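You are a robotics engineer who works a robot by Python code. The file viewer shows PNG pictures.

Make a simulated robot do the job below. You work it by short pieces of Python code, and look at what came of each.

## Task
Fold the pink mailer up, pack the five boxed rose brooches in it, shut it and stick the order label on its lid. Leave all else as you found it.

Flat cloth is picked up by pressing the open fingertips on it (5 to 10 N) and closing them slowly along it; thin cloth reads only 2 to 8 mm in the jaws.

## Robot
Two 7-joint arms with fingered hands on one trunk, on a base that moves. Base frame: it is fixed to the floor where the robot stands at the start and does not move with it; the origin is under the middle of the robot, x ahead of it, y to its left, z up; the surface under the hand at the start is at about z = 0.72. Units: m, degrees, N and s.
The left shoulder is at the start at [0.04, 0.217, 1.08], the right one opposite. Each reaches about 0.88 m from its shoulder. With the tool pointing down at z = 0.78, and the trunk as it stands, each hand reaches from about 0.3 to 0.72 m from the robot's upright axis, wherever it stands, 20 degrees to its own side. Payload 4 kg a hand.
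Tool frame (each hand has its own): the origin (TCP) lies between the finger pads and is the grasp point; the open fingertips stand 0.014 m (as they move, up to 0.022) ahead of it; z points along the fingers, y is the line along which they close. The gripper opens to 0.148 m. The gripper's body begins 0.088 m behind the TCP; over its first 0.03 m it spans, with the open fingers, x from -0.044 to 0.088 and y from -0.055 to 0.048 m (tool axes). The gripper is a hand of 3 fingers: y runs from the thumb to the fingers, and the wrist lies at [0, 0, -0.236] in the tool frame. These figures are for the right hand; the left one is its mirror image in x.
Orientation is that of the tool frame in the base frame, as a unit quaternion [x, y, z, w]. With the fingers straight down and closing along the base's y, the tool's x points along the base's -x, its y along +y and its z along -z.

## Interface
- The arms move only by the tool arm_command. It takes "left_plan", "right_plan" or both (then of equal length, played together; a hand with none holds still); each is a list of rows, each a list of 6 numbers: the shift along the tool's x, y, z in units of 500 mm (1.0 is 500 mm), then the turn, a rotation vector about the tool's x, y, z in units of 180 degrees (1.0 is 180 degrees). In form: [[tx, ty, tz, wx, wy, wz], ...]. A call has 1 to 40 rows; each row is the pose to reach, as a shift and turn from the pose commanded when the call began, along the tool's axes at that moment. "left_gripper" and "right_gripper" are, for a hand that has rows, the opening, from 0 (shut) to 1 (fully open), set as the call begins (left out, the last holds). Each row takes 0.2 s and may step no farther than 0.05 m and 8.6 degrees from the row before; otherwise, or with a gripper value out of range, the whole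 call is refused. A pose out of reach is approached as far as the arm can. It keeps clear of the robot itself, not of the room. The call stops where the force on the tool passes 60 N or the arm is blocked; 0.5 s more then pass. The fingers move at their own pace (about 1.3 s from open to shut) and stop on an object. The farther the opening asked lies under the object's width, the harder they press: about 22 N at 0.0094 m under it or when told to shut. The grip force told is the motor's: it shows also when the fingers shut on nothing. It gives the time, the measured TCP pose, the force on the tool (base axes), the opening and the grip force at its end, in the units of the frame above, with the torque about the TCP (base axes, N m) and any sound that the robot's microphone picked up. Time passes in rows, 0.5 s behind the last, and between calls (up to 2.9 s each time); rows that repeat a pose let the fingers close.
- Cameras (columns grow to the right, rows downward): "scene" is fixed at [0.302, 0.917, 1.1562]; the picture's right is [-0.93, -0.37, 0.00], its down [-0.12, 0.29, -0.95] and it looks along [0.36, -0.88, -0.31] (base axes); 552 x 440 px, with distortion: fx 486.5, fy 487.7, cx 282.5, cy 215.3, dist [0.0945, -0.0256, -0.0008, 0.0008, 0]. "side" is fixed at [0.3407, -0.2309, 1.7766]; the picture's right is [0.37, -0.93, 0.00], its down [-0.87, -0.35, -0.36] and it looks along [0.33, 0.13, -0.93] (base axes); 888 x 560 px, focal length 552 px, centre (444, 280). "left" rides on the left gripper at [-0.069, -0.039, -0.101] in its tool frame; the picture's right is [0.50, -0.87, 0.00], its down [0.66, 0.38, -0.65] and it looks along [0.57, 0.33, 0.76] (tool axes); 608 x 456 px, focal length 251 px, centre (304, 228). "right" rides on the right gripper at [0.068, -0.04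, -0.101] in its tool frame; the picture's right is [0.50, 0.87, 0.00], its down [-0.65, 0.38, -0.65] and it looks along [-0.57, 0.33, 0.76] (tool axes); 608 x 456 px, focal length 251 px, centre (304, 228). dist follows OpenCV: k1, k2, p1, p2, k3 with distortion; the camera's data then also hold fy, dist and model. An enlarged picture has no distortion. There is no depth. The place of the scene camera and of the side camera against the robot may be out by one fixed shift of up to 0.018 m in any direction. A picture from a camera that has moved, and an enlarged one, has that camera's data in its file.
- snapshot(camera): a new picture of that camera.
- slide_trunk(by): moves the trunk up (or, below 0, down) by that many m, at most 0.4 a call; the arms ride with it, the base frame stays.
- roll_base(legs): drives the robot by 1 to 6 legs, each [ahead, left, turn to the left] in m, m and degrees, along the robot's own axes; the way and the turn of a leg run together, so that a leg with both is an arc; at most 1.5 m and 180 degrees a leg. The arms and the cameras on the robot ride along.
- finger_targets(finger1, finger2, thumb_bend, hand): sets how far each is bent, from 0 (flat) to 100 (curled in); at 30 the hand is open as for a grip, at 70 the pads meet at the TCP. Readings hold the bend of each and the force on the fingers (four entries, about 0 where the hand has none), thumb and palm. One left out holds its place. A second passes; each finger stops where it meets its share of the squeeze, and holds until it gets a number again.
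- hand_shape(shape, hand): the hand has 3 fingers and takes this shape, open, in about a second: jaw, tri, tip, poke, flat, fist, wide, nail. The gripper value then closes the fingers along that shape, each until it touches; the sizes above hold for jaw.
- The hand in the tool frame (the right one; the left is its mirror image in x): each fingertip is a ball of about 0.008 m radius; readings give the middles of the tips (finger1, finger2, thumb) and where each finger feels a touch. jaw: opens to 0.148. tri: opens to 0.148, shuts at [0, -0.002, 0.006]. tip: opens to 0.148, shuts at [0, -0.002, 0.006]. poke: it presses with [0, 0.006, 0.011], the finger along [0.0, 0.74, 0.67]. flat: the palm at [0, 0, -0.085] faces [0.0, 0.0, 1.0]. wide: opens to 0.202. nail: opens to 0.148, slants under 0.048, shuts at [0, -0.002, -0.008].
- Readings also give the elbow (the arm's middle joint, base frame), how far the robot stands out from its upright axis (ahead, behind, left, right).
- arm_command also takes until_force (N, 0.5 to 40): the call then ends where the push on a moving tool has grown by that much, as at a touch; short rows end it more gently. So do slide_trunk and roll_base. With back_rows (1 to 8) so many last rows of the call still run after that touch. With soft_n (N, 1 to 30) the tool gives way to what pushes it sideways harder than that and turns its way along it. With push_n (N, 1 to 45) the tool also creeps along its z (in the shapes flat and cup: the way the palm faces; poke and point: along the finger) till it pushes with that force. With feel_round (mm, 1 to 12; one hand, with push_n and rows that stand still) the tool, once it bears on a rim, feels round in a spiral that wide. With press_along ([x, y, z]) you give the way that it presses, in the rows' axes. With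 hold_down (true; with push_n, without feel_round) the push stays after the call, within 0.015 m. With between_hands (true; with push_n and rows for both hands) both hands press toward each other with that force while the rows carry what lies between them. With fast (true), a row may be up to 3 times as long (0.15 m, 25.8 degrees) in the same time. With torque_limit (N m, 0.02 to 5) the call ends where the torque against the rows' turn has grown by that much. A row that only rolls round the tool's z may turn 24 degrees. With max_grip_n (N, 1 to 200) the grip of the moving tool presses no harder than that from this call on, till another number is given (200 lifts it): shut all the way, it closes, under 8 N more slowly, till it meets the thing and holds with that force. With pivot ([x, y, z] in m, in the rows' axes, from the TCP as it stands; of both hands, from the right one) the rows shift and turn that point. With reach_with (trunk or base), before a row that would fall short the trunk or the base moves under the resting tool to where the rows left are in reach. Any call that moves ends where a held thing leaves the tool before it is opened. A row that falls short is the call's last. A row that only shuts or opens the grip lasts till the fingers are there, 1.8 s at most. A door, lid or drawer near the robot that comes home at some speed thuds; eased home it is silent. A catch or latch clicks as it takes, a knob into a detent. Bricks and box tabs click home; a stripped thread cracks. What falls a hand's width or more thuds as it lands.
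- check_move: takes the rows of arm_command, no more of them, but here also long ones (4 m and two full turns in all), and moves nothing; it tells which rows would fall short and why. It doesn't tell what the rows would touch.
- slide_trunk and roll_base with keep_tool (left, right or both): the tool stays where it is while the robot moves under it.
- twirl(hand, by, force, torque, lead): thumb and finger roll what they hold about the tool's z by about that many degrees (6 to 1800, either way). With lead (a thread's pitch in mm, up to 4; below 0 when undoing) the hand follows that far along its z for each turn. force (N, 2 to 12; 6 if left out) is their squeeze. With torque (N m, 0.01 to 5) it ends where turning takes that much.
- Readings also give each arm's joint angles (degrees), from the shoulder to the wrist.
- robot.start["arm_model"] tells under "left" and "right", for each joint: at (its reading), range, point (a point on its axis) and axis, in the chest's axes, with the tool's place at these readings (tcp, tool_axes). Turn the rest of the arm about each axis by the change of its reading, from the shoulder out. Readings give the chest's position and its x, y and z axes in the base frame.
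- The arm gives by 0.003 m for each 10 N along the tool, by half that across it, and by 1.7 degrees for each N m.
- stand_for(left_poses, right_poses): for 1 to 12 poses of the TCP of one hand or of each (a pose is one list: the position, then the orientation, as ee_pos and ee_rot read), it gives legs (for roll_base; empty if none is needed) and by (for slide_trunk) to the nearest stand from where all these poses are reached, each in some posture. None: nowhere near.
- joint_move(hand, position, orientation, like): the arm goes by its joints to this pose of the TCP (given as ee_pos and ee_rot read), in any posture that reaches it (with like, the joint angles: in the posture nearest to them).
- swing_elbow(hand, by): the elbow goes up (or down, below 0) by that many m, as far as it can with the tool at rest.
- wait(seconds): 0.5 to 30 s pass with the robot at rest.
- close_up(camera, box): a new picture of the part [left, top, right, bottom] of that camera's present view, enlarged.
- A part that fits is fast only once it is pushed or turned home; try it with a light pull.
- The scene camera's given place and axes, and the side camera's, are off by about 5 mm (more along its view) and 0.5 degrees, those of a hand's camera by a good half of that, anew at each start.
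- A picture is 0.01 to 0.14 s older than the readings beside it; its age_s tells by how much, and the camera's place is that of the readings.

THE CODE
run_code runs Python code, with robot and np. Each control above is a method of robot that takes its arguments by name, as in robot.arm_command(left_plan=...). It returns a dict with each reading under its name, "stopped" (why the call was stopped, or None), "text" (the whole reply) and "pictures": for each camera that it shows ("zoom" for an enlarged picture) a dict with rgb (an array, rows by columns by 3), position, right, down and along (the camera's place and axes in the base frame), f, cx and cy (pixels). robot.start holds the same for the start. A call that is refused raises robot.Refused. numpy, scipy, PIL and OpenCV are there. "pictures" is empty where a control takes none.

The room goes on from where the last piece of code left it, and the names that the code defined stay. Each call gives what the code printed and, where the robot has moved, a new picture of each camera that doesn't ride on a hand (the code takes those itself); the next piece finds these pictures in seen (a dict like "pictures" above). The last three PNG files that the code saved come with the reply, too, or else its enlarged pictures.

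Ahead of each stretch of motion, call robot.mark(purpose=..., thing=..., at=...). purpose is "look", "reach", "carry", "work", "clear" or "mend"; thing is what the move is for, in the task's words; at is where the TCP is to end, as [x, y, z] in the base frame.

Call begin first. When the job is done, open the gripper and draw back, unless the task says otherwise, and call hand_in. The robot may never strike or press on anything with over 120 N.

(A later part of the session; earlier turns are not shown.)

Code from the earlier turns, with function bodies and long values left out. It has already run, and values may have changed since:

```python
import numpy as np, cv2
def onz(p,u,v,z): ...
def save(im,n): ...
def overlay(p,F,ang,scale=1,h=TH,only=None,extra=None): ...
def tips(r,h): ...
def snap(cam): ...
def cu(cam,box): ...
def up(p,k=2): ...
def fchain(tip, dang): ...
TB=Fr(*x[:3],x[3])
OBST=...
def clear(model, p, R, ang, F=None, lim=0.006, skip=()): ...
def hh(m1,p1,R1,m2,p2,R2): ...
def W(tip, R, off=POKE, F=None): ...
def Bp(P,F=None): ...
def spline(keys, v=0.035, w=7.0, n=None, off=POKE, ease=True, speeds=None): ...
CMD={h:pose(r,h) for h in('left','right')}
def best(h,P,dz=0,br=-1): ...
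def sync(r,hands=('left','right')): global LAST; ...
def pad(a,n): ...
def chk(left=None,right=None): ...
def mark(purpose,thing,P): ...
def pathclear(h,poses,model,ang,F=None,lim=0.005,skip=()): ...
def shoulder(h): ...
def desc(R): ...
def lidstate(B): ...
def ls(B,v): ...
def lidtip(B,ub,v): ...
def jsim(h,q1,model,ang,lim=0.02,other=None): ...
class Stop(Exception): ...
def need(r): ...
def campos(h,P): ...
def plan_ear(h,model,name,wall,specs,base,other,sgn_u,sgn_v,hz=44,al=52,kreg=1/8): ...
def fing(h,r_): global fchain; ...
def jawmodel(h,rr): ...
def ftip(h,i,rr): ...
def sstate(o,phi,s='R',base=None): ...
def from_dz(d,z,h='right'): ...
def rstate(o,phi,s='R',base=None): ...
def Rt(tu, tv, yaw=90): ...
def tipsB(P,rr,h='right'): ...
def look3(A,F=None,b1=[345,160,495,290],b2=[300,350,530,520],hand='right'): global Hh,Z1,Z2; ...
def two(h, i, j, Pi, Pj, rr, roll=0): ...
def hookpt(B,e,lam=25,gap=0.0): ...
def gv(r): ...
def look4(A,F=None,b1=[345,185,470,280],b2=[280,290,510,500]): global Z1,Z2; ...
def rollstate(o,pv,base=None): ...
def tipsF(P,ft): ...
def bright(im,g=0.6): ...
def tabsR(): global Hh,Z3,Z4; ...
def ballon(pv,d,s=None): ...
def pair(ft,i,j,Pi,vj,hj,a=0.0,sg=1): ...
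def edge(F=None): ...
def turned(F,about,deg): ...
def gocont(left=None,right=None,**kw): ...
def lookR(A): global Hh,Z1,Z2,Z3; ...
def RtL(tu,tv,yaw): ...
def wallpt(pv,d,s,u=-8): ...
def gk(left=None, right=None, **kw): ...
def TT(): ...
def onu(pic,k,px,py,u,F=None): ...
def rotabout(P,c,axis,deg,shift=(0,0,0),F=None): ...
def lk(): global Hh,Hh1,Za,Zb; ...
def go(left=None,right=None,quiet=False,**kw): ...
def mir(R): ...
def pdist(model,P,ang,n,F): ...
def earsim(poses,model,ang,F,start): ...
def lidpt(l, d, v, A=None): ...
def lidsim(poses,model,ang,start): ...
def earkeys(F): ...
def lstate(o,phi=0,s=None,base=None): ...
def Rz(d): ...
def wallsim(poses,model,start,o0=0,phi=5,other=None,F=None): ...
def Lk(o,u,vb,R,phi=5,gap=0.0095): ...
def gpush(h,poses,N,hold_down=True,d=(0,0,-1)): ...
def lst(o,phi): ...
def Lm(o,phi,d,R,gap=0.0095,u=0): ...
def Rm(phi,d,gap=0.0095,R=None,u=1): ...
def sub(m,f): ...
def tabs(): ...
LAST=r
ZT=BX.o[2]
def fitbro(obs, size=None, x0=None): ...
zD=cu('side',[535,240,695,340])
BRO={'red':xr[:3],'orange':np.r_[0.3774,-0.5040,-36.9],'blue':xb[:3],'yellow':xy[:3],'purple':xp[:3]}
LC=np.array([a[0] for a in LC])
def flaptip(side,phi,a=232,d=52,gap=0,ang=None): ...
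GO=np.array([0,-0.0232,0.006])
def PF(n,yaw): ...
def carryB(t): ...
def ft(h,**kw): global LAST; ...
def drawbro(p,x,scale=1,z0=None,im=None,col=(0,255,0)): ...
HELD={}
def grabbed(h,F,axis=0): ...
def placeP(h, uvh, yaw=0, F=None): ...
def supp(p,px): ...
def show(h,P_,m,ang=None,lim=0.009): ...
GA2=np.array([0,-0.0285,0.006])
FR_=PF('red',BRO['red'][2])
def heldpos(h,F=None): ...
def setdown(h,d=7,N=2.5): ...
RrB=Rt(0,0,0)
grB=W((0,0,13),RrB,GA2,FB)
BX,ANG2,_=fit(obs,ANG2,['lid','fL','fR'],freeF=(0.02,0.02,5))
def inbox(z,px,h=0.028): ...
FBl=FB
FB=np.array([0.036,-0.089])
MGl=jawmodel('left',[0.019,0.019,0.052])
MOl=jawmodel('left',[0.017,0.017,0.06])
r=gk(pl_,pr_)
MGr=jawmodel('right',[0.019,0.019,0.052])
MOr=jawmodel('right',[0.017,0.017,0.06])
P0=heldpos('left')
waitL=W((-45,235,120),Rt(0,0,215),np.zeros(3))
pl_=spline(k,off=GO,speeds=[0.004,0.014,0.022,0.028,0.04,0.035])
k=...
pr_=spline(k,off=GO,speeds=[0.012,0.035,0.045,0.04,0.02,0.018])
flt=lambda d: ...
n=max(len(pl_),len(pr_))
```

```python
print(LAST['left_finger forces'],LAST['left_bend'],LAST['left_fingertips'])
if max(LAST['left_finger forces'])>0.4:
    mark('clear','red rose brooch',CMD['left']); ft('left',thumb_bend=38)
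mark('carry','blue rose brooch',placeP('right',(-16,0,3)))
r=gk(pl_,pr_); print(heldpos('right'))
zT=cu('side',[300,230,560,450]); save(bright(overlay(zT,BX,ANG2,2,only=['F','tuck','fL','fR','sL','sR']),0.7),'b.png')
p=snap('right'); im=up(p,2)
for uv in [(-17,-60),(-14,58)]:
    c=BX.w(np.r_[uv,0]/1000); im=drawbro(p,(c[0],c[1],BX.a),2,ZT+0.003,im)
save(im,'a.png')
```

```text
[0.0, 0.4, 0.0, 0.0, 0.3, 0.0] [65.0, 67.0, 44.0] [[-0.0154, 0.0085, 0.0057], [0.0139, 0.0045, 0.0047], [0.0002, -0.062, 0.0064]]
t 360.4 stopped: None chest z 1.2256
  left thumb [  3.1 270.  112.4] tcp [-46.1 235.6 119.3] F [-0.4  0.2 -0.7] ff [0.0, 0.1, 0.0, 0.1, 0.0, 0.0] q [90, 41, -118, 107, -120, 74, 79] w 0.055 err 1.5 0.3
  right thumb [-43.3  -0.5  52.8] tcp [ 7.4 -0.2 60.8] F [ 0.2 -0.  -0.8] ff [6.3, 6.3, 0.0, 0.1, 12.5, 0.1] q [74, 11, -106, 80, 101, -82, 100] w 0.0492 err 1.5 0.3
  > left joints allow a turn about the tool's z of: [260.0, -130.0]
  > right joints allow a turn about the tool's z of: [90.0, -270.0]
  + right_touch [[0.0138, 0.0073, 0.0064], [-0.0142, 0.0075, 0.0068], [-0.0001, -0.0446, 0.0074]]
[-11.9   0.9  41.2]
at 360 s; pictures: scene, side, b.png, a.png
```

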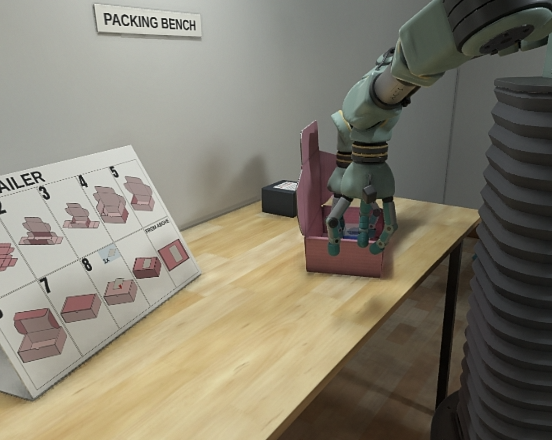

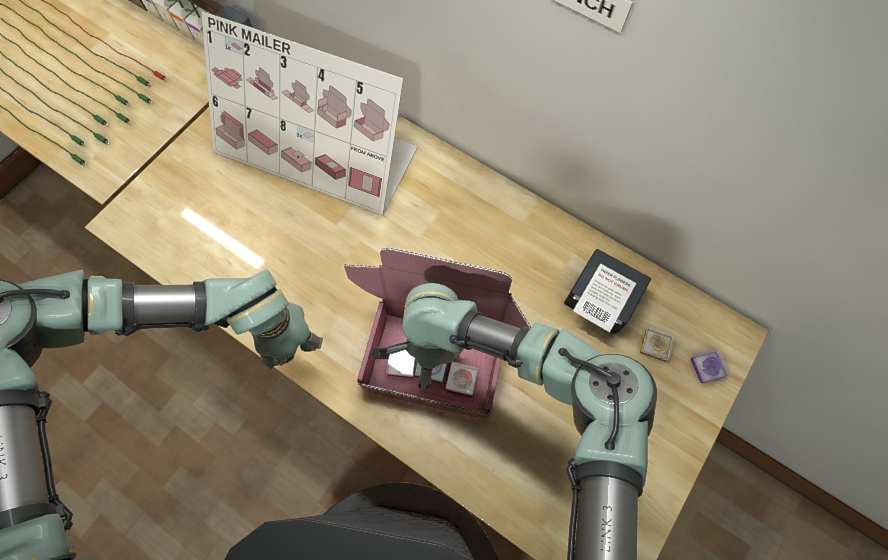

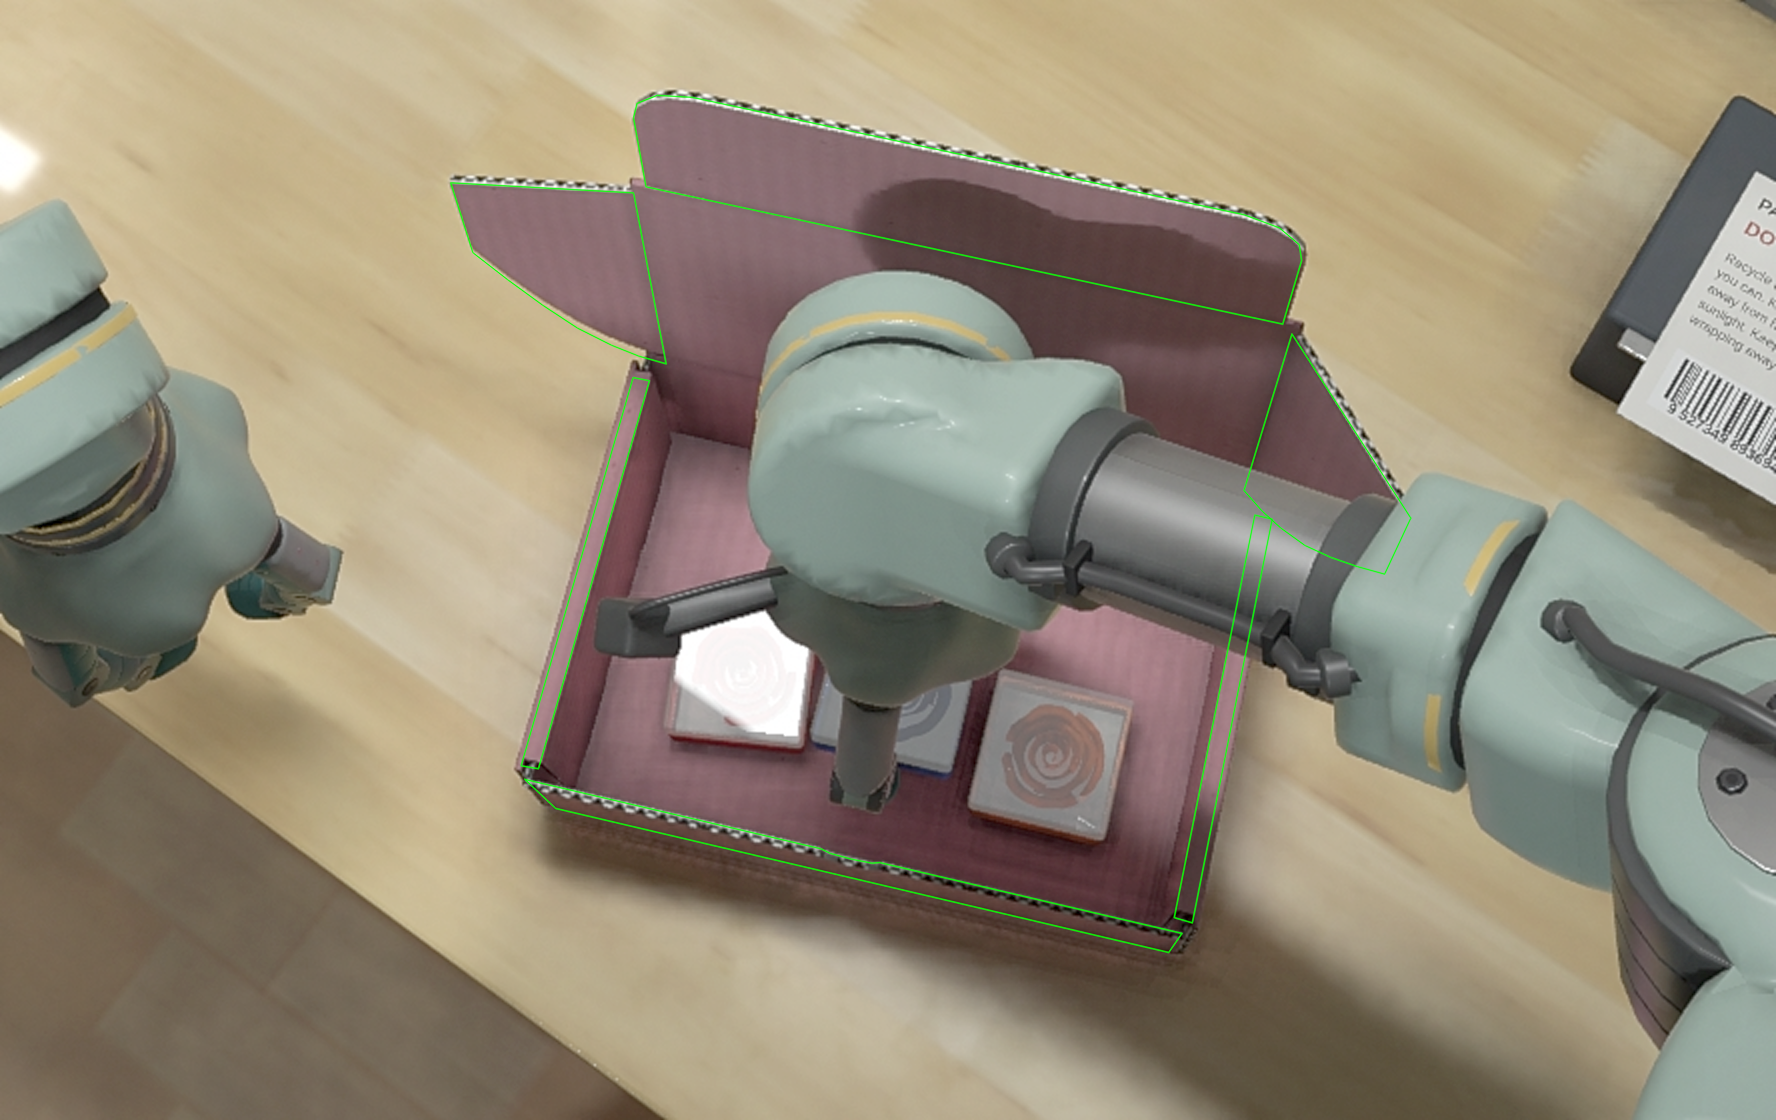

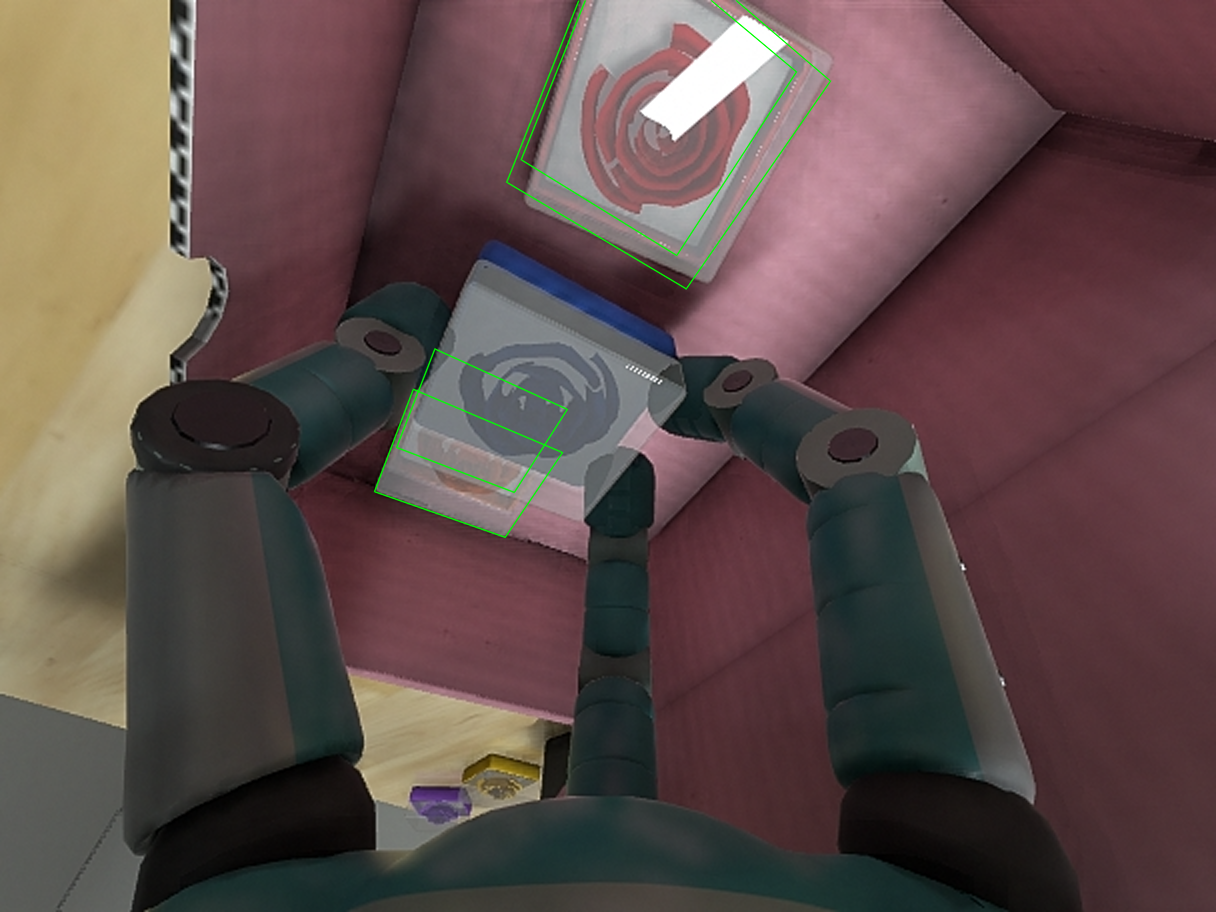

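```python
print([(BX.l(onz(p,x/2,y/2,ZT+0.028))*1000).round(1).tolist() for x,y in [(523,204),(714,286),(836,54)]])
print([(BX.l(onz(zT,x/2,y/2,ZT+0.003))*1000).round(1).tolist() for x,y in [(668,741),(803,753),(967,812),(1103,845)]])
print([(BX.l(onz(zT,x/2,y/2,ZT+0.0442))*1000).round(1).tolist() for x,y in [(810,747),(951,777)]])
# back-row feasibility
for tl in (12,15,18):
  for off in (0,4):
    for u0 in (40,44,47):
        Pp=W((u0-off,40,16.5),Rt(tl,0,90),np.array([0,-0.0195,0.006])); 
        print(tl,off,u0,show('right',Pp,jawmodel('right',[0.017,0.017,0.053]),lim=0.004))
```

```text
[[-34.3, 30.2, 28.0], [17.2, 36.9, 28.0], [9.1, 87.1, 28.0]]
[[-41.0, 82.5, 3.0], [-34.0, 31.8, 3.0], [-41.6, -33.3, 3.0], [-42.1, -85.4, 3.0]]
[[-38.7, 25.8, 44.2], [-37.8, -26.4, 44.2]]
12 0 40 {'B:f2prox': -2.7, 'B:f2mid': 1.2, 'lid:f2prox': 0.5}
12 0 44 {'B:f2prox': -6.7, 'B:f2mid': -2.8, 'lid:f2prox': -2.4}
12 0 47 {'B:f2prox': -9.5, 'B:f2dist': 2.8, 'B:f2mid': -5.8, 'lid:f2prox': -5.4}
12 4 40 {'B:f2prox': 1.3, 'lid:f2prox': 3.7}
12 4 44 {'B:f2prox': -2.7, 'B:f2mid': 1.2, 'lid:f2prox': 0.5}
12 4 47 {'B:f2prox': -5.7, 'B:f2mid': -1.8, 'lid:f2prox': -1.4}
15 0 40 {'B:f2prox': 0.2, 'B:f2mid': 3.7, 'lid:f2prox': 1.8}
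15 0 44 {'B:f2prox': -3.8, 'B:f2mid': -0.3, 'lid:f2prox': -1.5}
15 0 47 {'B:f2prox': -6.8, 'B:f2dist': 3.8, 'B:f2mid': -3.3, 'lid:f2prox': -3.5}
15 4 40 {}
15 4 44 {'B:f2prox': 0.2, 'B:f2mid': 3.7, 'lid:f2prox': 1.8}
15 4 47 {'B:f2prox': -2.8, 'B:f2mid': 0.7, 'lid:f2prox': -0.8}
18 0 40 {'B:f2prox': 3.1, 'lid:f2prox': 3.9}
18 0 44 {'B:f2prox': -0.9, 'B:f2mid': 2.2, 'lid:f2prox': 0.1}
18 0 47 {'B:f2prox': -3.9, 'B:f2mid': -0.8, 'lid:f2prox': -2.6}
18 4 40 {}
18 4 44 {'B:f2prox': 3.1, 'lid:f2prox': 3.9}
18 4 47 {'B:f2prox': 0.1, 'B:f2mid': 3.2, 'lid:f2prox': 1.1}
at 360 s; pictures: none, as the robot has not moved
```

```python
sync(LAST)
pr_=spline([CMD['right'],placeP('right',(-13,-1.3,30)),placeP('right',(-15,-1.3,0))],n=9,off=GO)
mark('carry','blue rose brooch',placeP('right',(-15,-1.3,3)))
r=go(right=pr_,until_force=2.5,quiet=True); print(r['right_force'],heldpos('right'))
if heldpos('right')[2]<6:
    mark('clear','blue rose brooch',CMD['right']); ft('right',thumb_bend=42)
save(up(snap('right'),2),'a.png')
# next: yellow and purple
RrY=Rt(18,0,90); GA3=np.array([0,-0.0285,0.006])
FY=PF('yellow',BRO['yellow'][2]); FP=PF('purple',BRO['purple'][2]-90); FP2=PF('purple',BRO['purple'][2])
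for nm,F_ in (('Y',FY),('P-54',FP),('P36',FP2)):
    g=W((-3,0,14),RrY,GA3,F_); print(nm,best('right',g),np.linalg.norm(g[0]+g[1]@[0,0,-0.236]-shoulder('right')).round(3),clear(jawmodel('right',[0.017,0.017,0.068]),*Bp(g),ANG2,lim=0.03))
```

```text
>> stopped in row 9 (right hand): the force on the tool changed by as much as was asked; the commanded pose now lies on the row's line, as far along as the tool got
[-0.3, 0.0, 0.0] [-13.9  -3.1   4.5]
right bend [69.0, 68.0, 42.0] ff [0.5, 0.7, 0.0, 0.0, 1.2, 0.0] tips [[12.2, 4.3, 3.4], [-13.1, 3.3, 4.3], [-0.2, -61.8, 6.3]] stopped None
Y ([65, 45, -98, 62, 86, -52, -37], 49) 0.583 {'table:f1tip': -0.0, 'table:thdist': 9.5, 'table:f1mid': 15.7, 'table:f2tip': 9.0, 'table:f2dist': 14.1, 'table:f1dist': 3.7, 'table:thtip': 4.5, 'table:thmid': 25.4, 'disp:f2prox': 3.4, 'disp:f1tip': 29.5, 'disp:f1mid': 27.0, 'disp:f1prox': 27.4, 'disp:f2tip': 22.6, 'disp:palm': 28.1, 'disp:f2dist': 18.4, 'disp:f1dist': 28.5, 'disp:f2mid': 7.8}
P-54 ([63, 36, -89, 31, 91, -66, -2], 29) 0.636 {'table:f1tip': -0.0, 'table:thdist': 9.5, 'table:f1mid': 15.7, 'table:f2tip': 9.0, 'table:f2dist': 14.1, 'table:f1dist': 3.7, 'table:thtip': 4.5, 'table:thmid': 25.4}
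P36 ([56, 52, -81, 45, 116, -56, -114], 43) 0.617 {'table:f1tip': -0.0, 'table:thdist': 9.5, 'table:f1mid': 15.7, 'table:f2tip': 9.0, 'table:f2dist': 14.1, 'table:f1dist': 3.7, 'table:thtip': 4.5, 'table:thmid': 25.4}
at 365 s; pictures: scene, side, a.png
```

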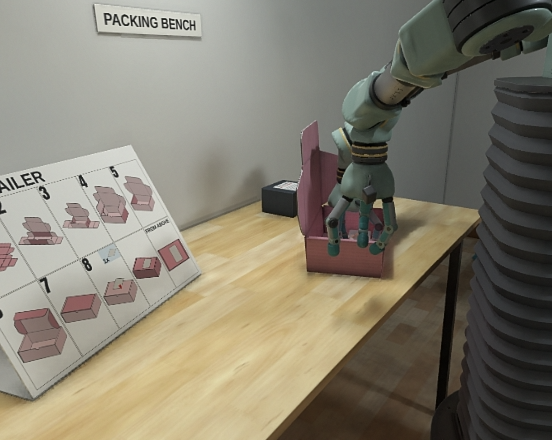

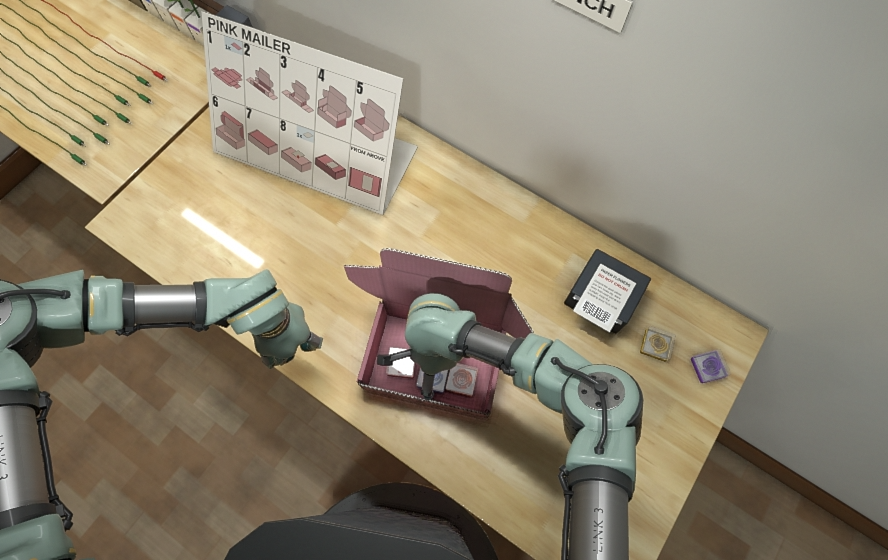

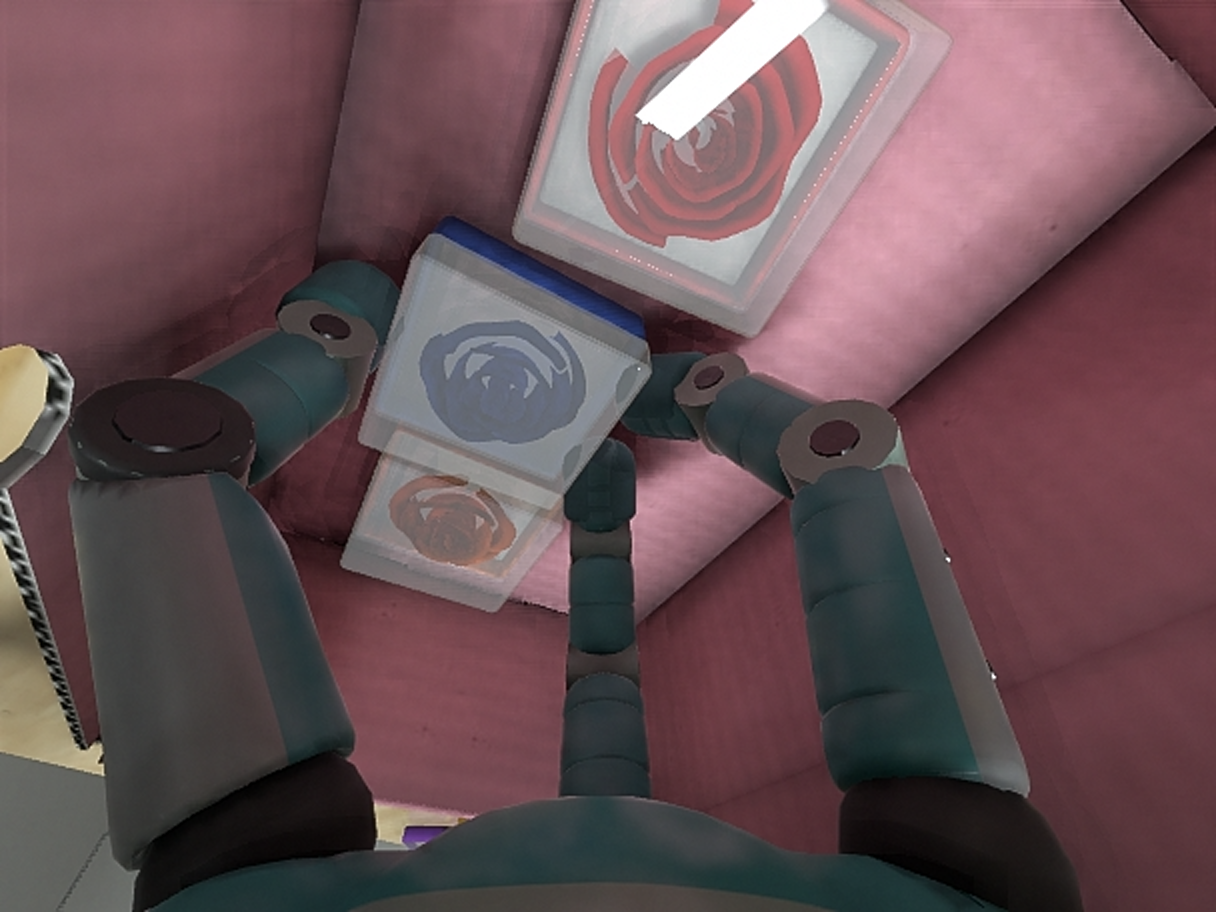

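```python
mark('clear','blue rose brooch',CMD['right']); ft('right',finger1=63,finger2=63,thumb_bend=42); sync(LAST)
DC=[TB.l(onz(zD,x/2,y/2,ZT+0.074)).round(4) for x,y in [(686,96),(1296,430),(1030,935),(403,583)]]; print(DC)
print('yellow in TB',TB.l(np.r_[BRO['yellow'][:2],ZT]),'label',TB.l(LC).round(4))
```

```text
right bend [64.0, 63.0, 44.0] ff [0.0, 0.0, 0.0, 0.0, 0.1, 0.0] tips [[18.5, 9.1, 3.9], [-18.2, 10.0, 5.5], [1.0, -60.3, 6.1]] stopped None
[array([ 0.4216, -0.1799,  0.074 ]), array([ 0.4258, -0.2971,  0.074 ]), array([ 0.319 , -0.3019,  0.074 ]), array([ 0.3138, -0.1845,  0.074 ])]
yellow in TB [ 0.3428466  -0.37566954  0.        ] label [[ 0.3954 -0.2017  0.0765]
 [ 0.3982 -0.2772  0.0765]
 [ 0.2855 -0.282   0.075 ]
 [ 0.2826 -0.2063  0.0749]]
at 366 s; pictures: scene, side
```

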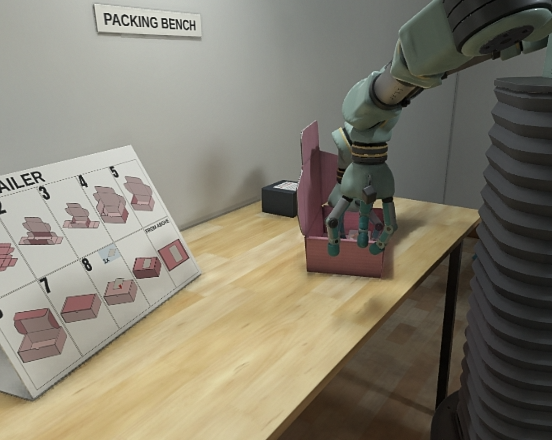

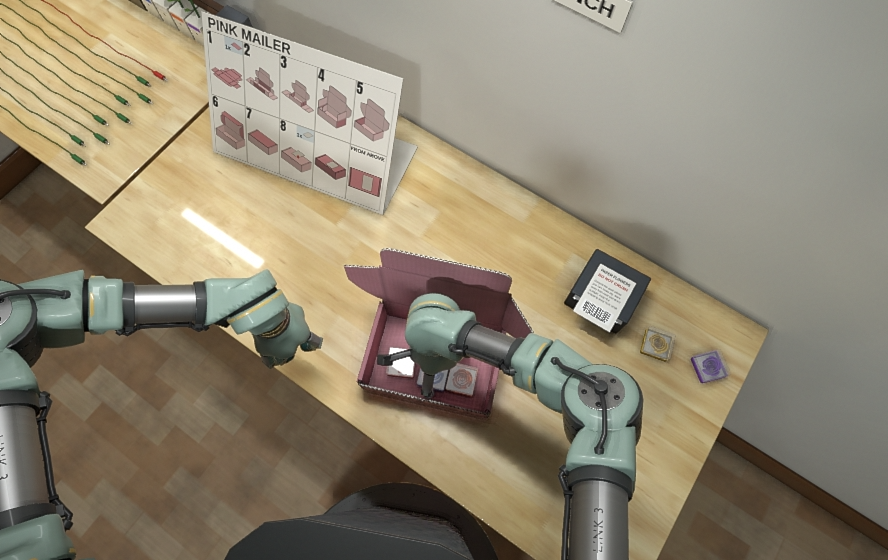

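```python
OBST['disp']=([0.312,-0.301,0],[0.427,-0.179,0.075]); OBST['label']=([0.281,-0.283,0.072],[0.40,-0.2,0.078])
RrY=Rt(17,3,90); hovY=W((-3,-6,62),RrY,GA3,FY); grY=W((-3,0,14),RrY,GA3,FY)
MOr=jawmodel('right',[0.021,0.021,0.06])
p0=BX.l(CMD['right'][0])*1000; R0=BX.R.T@CMD['right'][1]; Z=np.zeros(3)
k=[CMD['right'],W(p0+[1,0,6],R0,Z),W(p0+[3,0,40],R0,Z),W((0,-10,108),R0,Z),W((-15,-130,125),Rt(4,0,25),Z),(np.array([0.63,-0.45,0.845]),Rt(12,2,65)),hovY]
pr_=spline(k,off=Z,speeds=[0.004,0.016,0.028,0.04,0.042,0.03])
print(len(pr_),chk(None,pr_)); print(flt(pathclear('right',pr_,MOr,ANG2,lim=0.012)))
print(clear(jawmodel('right',[0.017,0.017,0.068]),*Bp(grY),ANG2,lim=0.012))
mark('reach','yellow rose brooch',hovY)
r=gk(None,pr_)
ft('right',finger1=65,finger2=65,thumb_bend=38); sync(LAST)
zT=cu('side',[300,230,560,450]); save(bright(overlay(zT,BX,ANG2,2,only=['F','tuck','fL','fR','sL','sR']),0.7),'b.png')
p=snap('right'); save(drawbro(p,BRO['purple'],2,None,drawbro(p,BRO['yellow'],2)),'a.png')
```

```text
21 every row is in reach
right fingertips at the last pose, as now bent (base frame): [[0.73, -0.496, 0.776], [0.764, -0.495, 0.786], [0.75, -0.565, 0.776]]
{'F:thmid': (8.5, 0), 'F:thprox': (6.1, 0), 'fR:f2prox': (10.0, 9)}
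{'table:f1tip': 2.1, 'table:thdist': 7.5, 'table:f2tip': 10.7, 'table:f1dist': 5.9, 'table:thtip': 2.5, 'disp:f2prox': 9.9}
t 371.7 stopped: None chest z 1.2241
  left thumb [  3.6 267.3 112.1] tcp [-45.6 232.9 119. ] F [-0.4 -0.   1.1] ff [0.0, 0.0, 0.1, 0.0, 0.0, 0.0] q [90, 41, -118, 106, -120, 74, 79] w 0.055 err 2.1 0.0
  right thumb [ 124.9 -451.5   57.5] tcp [ 131.5 -392.    66.9] F [-0.8  0.9 -0.3] ff [0.0, 0.0, 0.1, 0.0, 0.0, 0.1] q [69, 50, -94, 70, 92, -58, -38] w 0.0574 err 3.0 0.6
  > right joints allow a turn about the tool's z of: [210.0, -130.0]
right bend [65.0, 65.0, 40.0] ff [0.0, 0.0, 0.0, 0.0, 0.0, 0.0] tips [[14.9, 8.8, 4.9], [-14.5, 8.8, 6.0], [-0.7, -69.2, 6.2]] stopped None
at 373 s; pictures: scene, side, b.png, a.png
```

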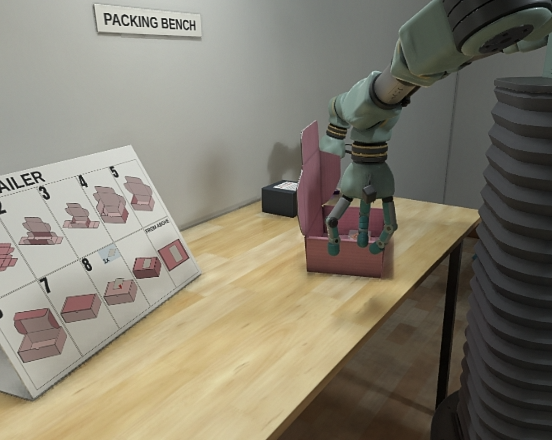

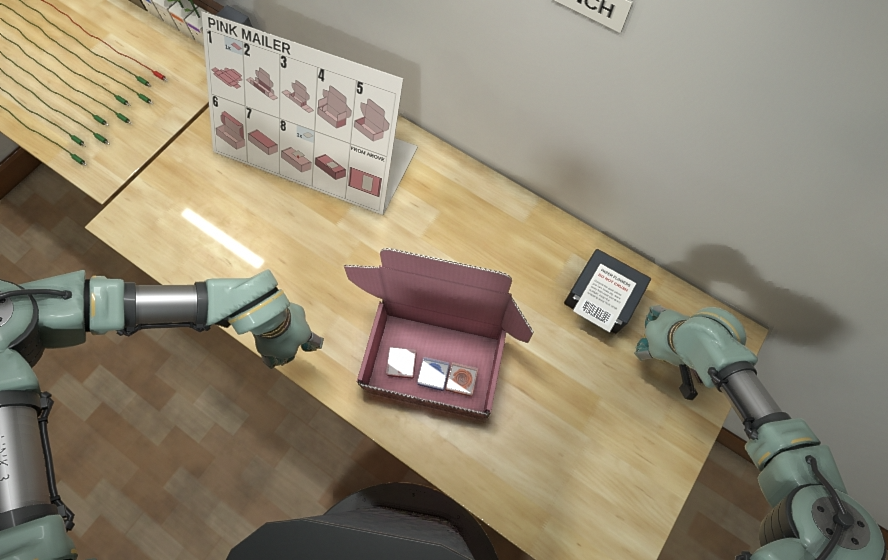

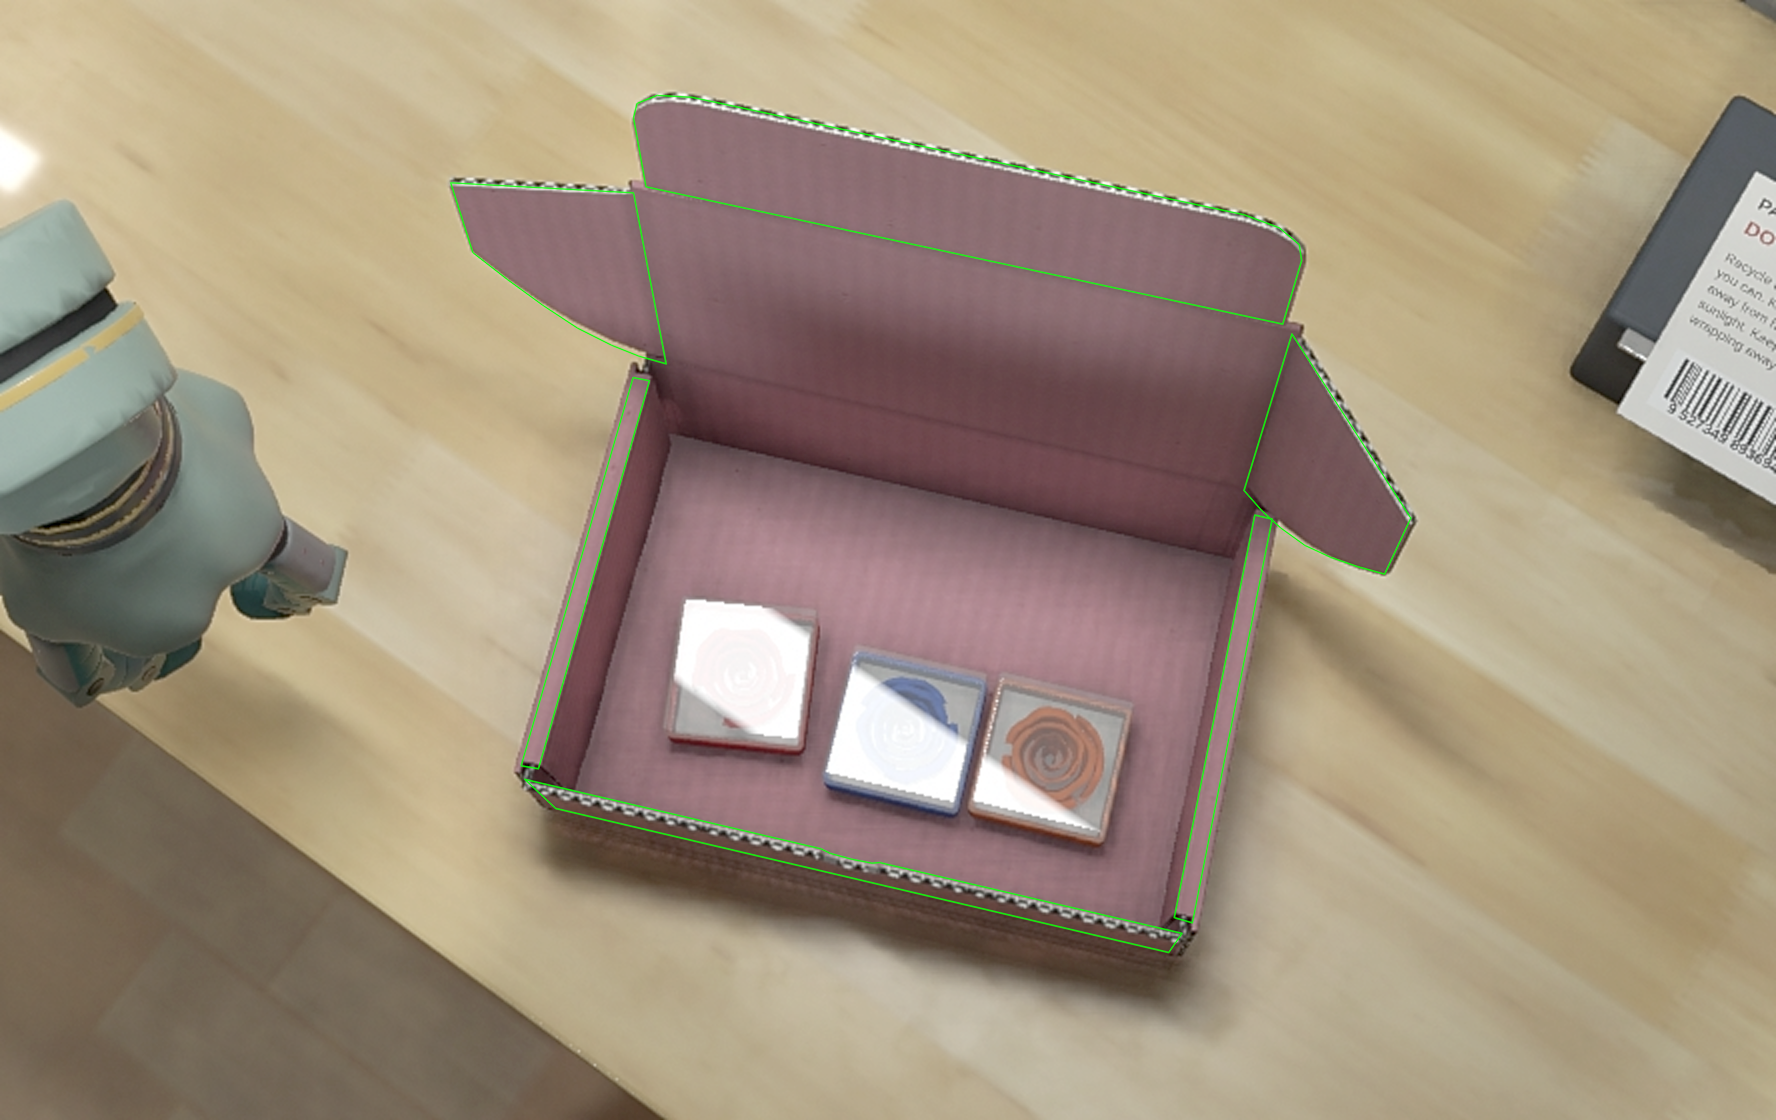

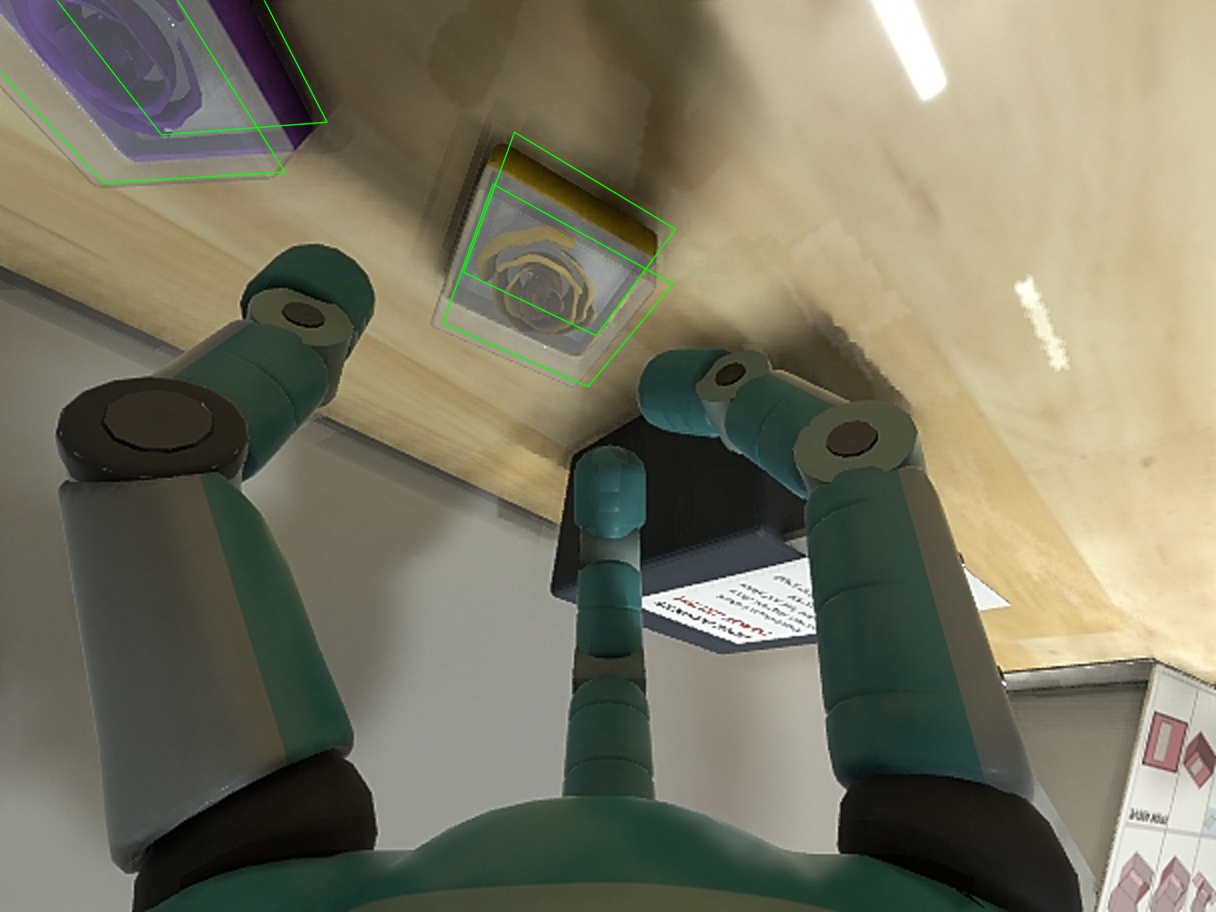

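```python
def blend(n,x,w=0.7):
    a=BRO[n][2]; BRO[n]=(1-w)*BRO[n]+w*np.r_[x[:2],(x[2]-a+45)%90-45+a]; print(n,BRO[n])
xh=fitbro([(p,2,-1,-1,0,495,140),(p,2,-1,1,0,660,236),(p,2,1,-1,1,430,324),(p,2,1,1,1,573,386)],size=(0.0508,0.025)); dY=xh[:2]-BRO['yellow'][:2]; print(dY)
blend('yellow',xh); FY=PF('yellow',BRO['yellow'][2]); grY=W((-3,0,14),RrY,GA3,FY)
pr_=spline([CMD['right'],W((-3,-1,36),RrY,GA3,FY),grY],n=8,off=GA3)
mark('reach','yellow rose brooch',grY)
r=gk(None,pr_); T=FY.l(tips(LAST,'right'))*1000; print(T.round(1).tolist())
p=snap('right'); save(drawbro(p,BRO['yellow'],2),'a.png')
```

```text
[ 0.7575 -0.5313  1.0687] res 0.92
[ 0.00395026 -0.00344287]
yellow [ 0.75633911 -0.53023042  1.20168679]
t 374.6 stopped: None chest z 1.2241
  left thumb [  3.6 267.3 112.1] tcp [-45.6 232.9 119. ] F [-0.4  0.4 -0.1] ff [0.0, 0.1, 0.0, 0.0, 0.0, 0.0] q [90, 41, -118, 106, -120, 74, 79] w 0.055 err 0.1 0.0
  right thumb [ 129.9 -458.3   10.1] tcp [ 136.3 -388.7   19.5] F [ 0.9  0.6 -0.5] ff [0.0, 0.0, 0.0, 0.0, 0.0, 0.0] q [64, 46, -94, 62, 90, -53, -42] w 0.0649 err 1.9 0.4
  > right joints allow a turn about the tool's z of: [210.0, -130.0]
[[-18.3, 37.9, 10.9], [10.2, 37.9, 18.5], [-2.6, -40.9, 10.1]]
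at 375 s; pictures: scene, side, a.png
```

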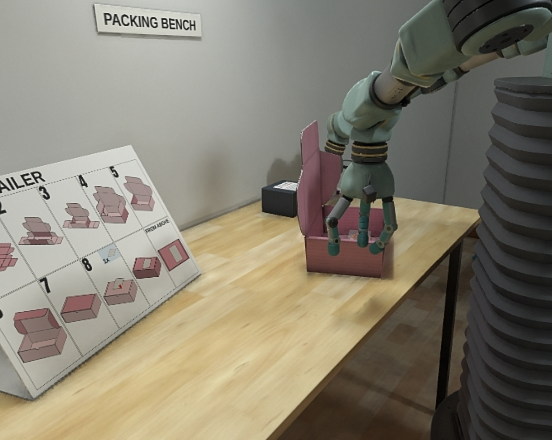

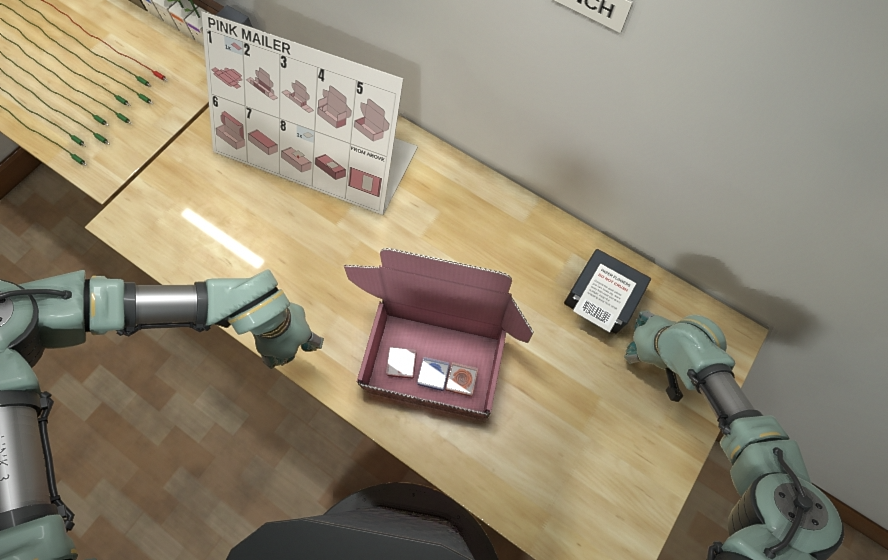

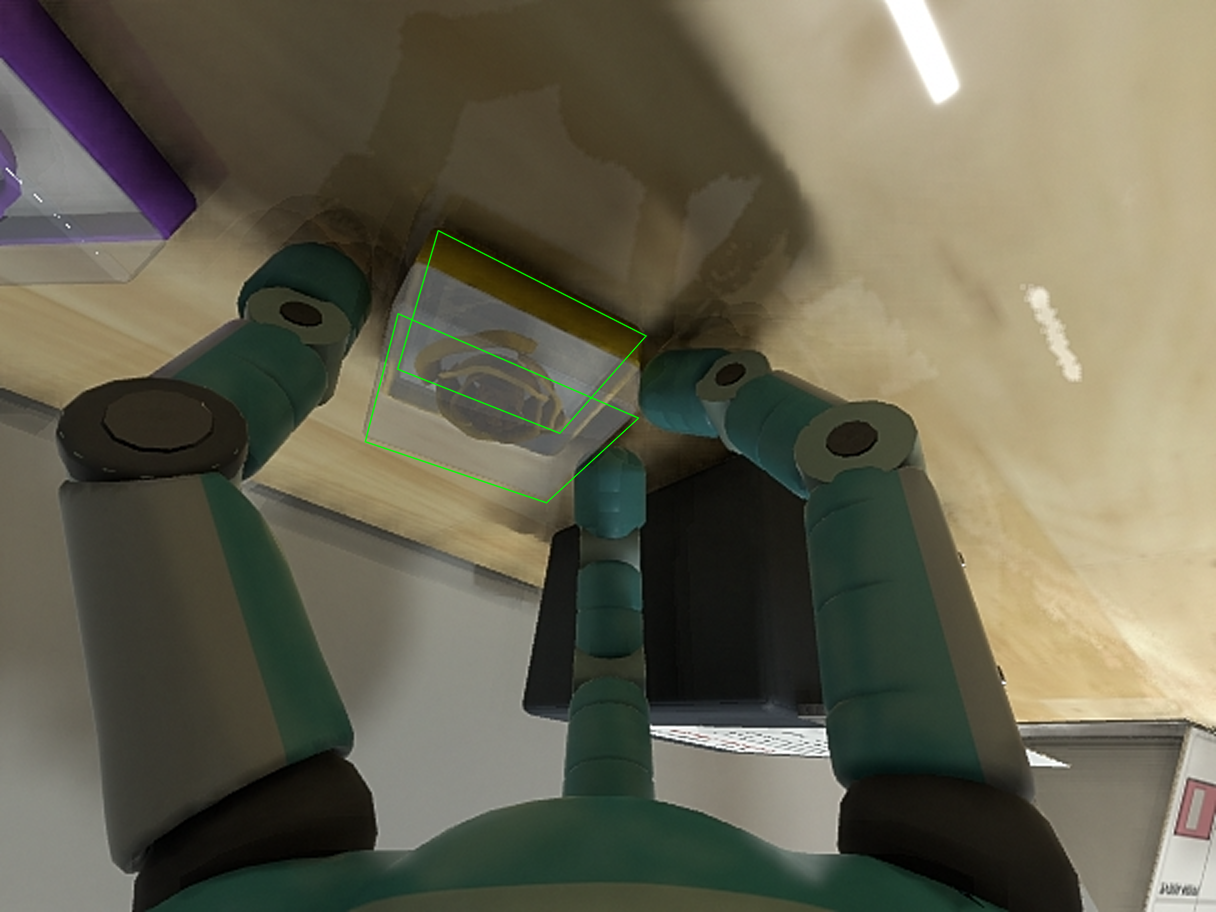

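```python
mark('reach','yellow rose brooch',CMD['right'])
ft('right',thumb_bend=56); grabbed('right',FY,1); sync(LAST)
for uv in [(41,-46),(42,-50)]:
    P_=placeP('right',(*uv,3)); print(uv,show('right',P_,MGr),show('right',P_,MOr),best('right',P_))
def carry_in(F0_,uv,via=None):
    c=heldpos('right',F0_)
    k=[CMD['right'],placeP('right',(c[0]-2,c[1]-5,30),0,F0_),placeP('right',(60,-390,100),4),placeP('right',(0,-240,104),2),placeP('right',(5,-110,104)),placeP('right',(26,uv[1]*0.85,92)),placeP('right',(uv[0]-5,uv[1]*0.9,58)),placeP('right',(uv[0]-1,uv[1]*0.95,36))]
    return spline(k,off=GO,speeds=[0.012,0.035,0.045,0.04,0.03,0.018,0.012])
pr_=carry_in(FY,(41,-47)); print(len(pr_),chk(None,pr_)); print(flt(pathclear('right',pr_,MGr,ANG2,lim=0.012)))
print([(BX.l(P_[0]+P_[1]@HELD['right'][0])*1000).round().tolist() for P_ in pr_])
save(up(cu('right',[110,80,380,290]),2),'a.png')
```

```text
right bend [64.0, 64.0, 49.0] ff [7.3, 5.8, 0.1, 0.0, 11.8, 0.0] tips [[14.1, 11.5, 7.1], [-15.4, 12.1, 6.8], [0.6, -51.3, 7.2]] stopped None
held shift [0.  9.8 0. ] tips [[-16.7, 41.0, 10.0], [11.4, 41.6, 19.0], [-2.8, -21.7, 10.5]]
(41, -46) {'B:f2prox': 4.1, 'B:f2mid': 7.2, 'lid:f2prox': 4.2, 'iR:thprox': 5.8} {'B:f2prox': 3.1, 'B:f2mid': 6.1, 'lid:f2prox': 3.2, 'lid:f2mid': 8.7, 'sR:thprox': 8.5, 'iR:thmid': 7.4, 'iR:thprox': 3.8} ([65, 18, -101, 87, 70, -77, 17], 41)
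(42, -50) {'B:f2prox': 3.1, 'B:f2mid': 6.2, 'lid:f2prox': 3.2, 'sR:thprox': 7.8, 'iR:thmid': 6.3, 'iR:thprox': 1.8} {'B:f2prox': 2.1, 'B:f2mid': 5.1, 'lid:f2prox': 2.2, 'lid:f2mid': 7.8, 'sR:thprox': 5.5, 'iR:thmid': 3.4, 'iR:thprox': -0.2} ([65, 18, -101, 87, 70, -77, 17], 41)
23 every row is in reach
right fingertips at the last pose, as now bent (base frame): [[0.584, -0.147, 0.764], [0.612, -0.143, 0.773], [0.608, -0.207, 0.765]]
{'disp:f2prox': (11.0, 0), 'lid:f2prox': (7.7, 22), 'lid:f2mid': (10.7, 22)}
[[139.0, -410.0, 2.0], [138.0, -412.0, 9.0], [137.0, -413.0, 20.0], [135.0, -413.0, 34.0], [120.0, -409.0, 57.0], [93.0, -401.0, 82.0], [66.0, -392.0, 99.0], [45.0, -377.0, 101.0], [26.0, -341.0, 103.0], [10.0, -296.0, 104.0], [1.0, -252.0, 104.0], [-1.0, -215.0, 104.0], [-0.0, -178.0, 104.0], [1.0, -142.0, 104.0], [5.0, -110.0, 104.0], [12.0, -77.0, 102.0], [21.0, -48.0, 97.0], [27.0, -40.0, 90.0], [32.0, -41.0, 74.0], [36.0, -42.0, 58.0], [38.0, -43.0, 46.0], [40.0, -44.0, 39.0], [40.0, -45.0, 36.0]]
at 376 s; pictures: scene, side, a.png
```

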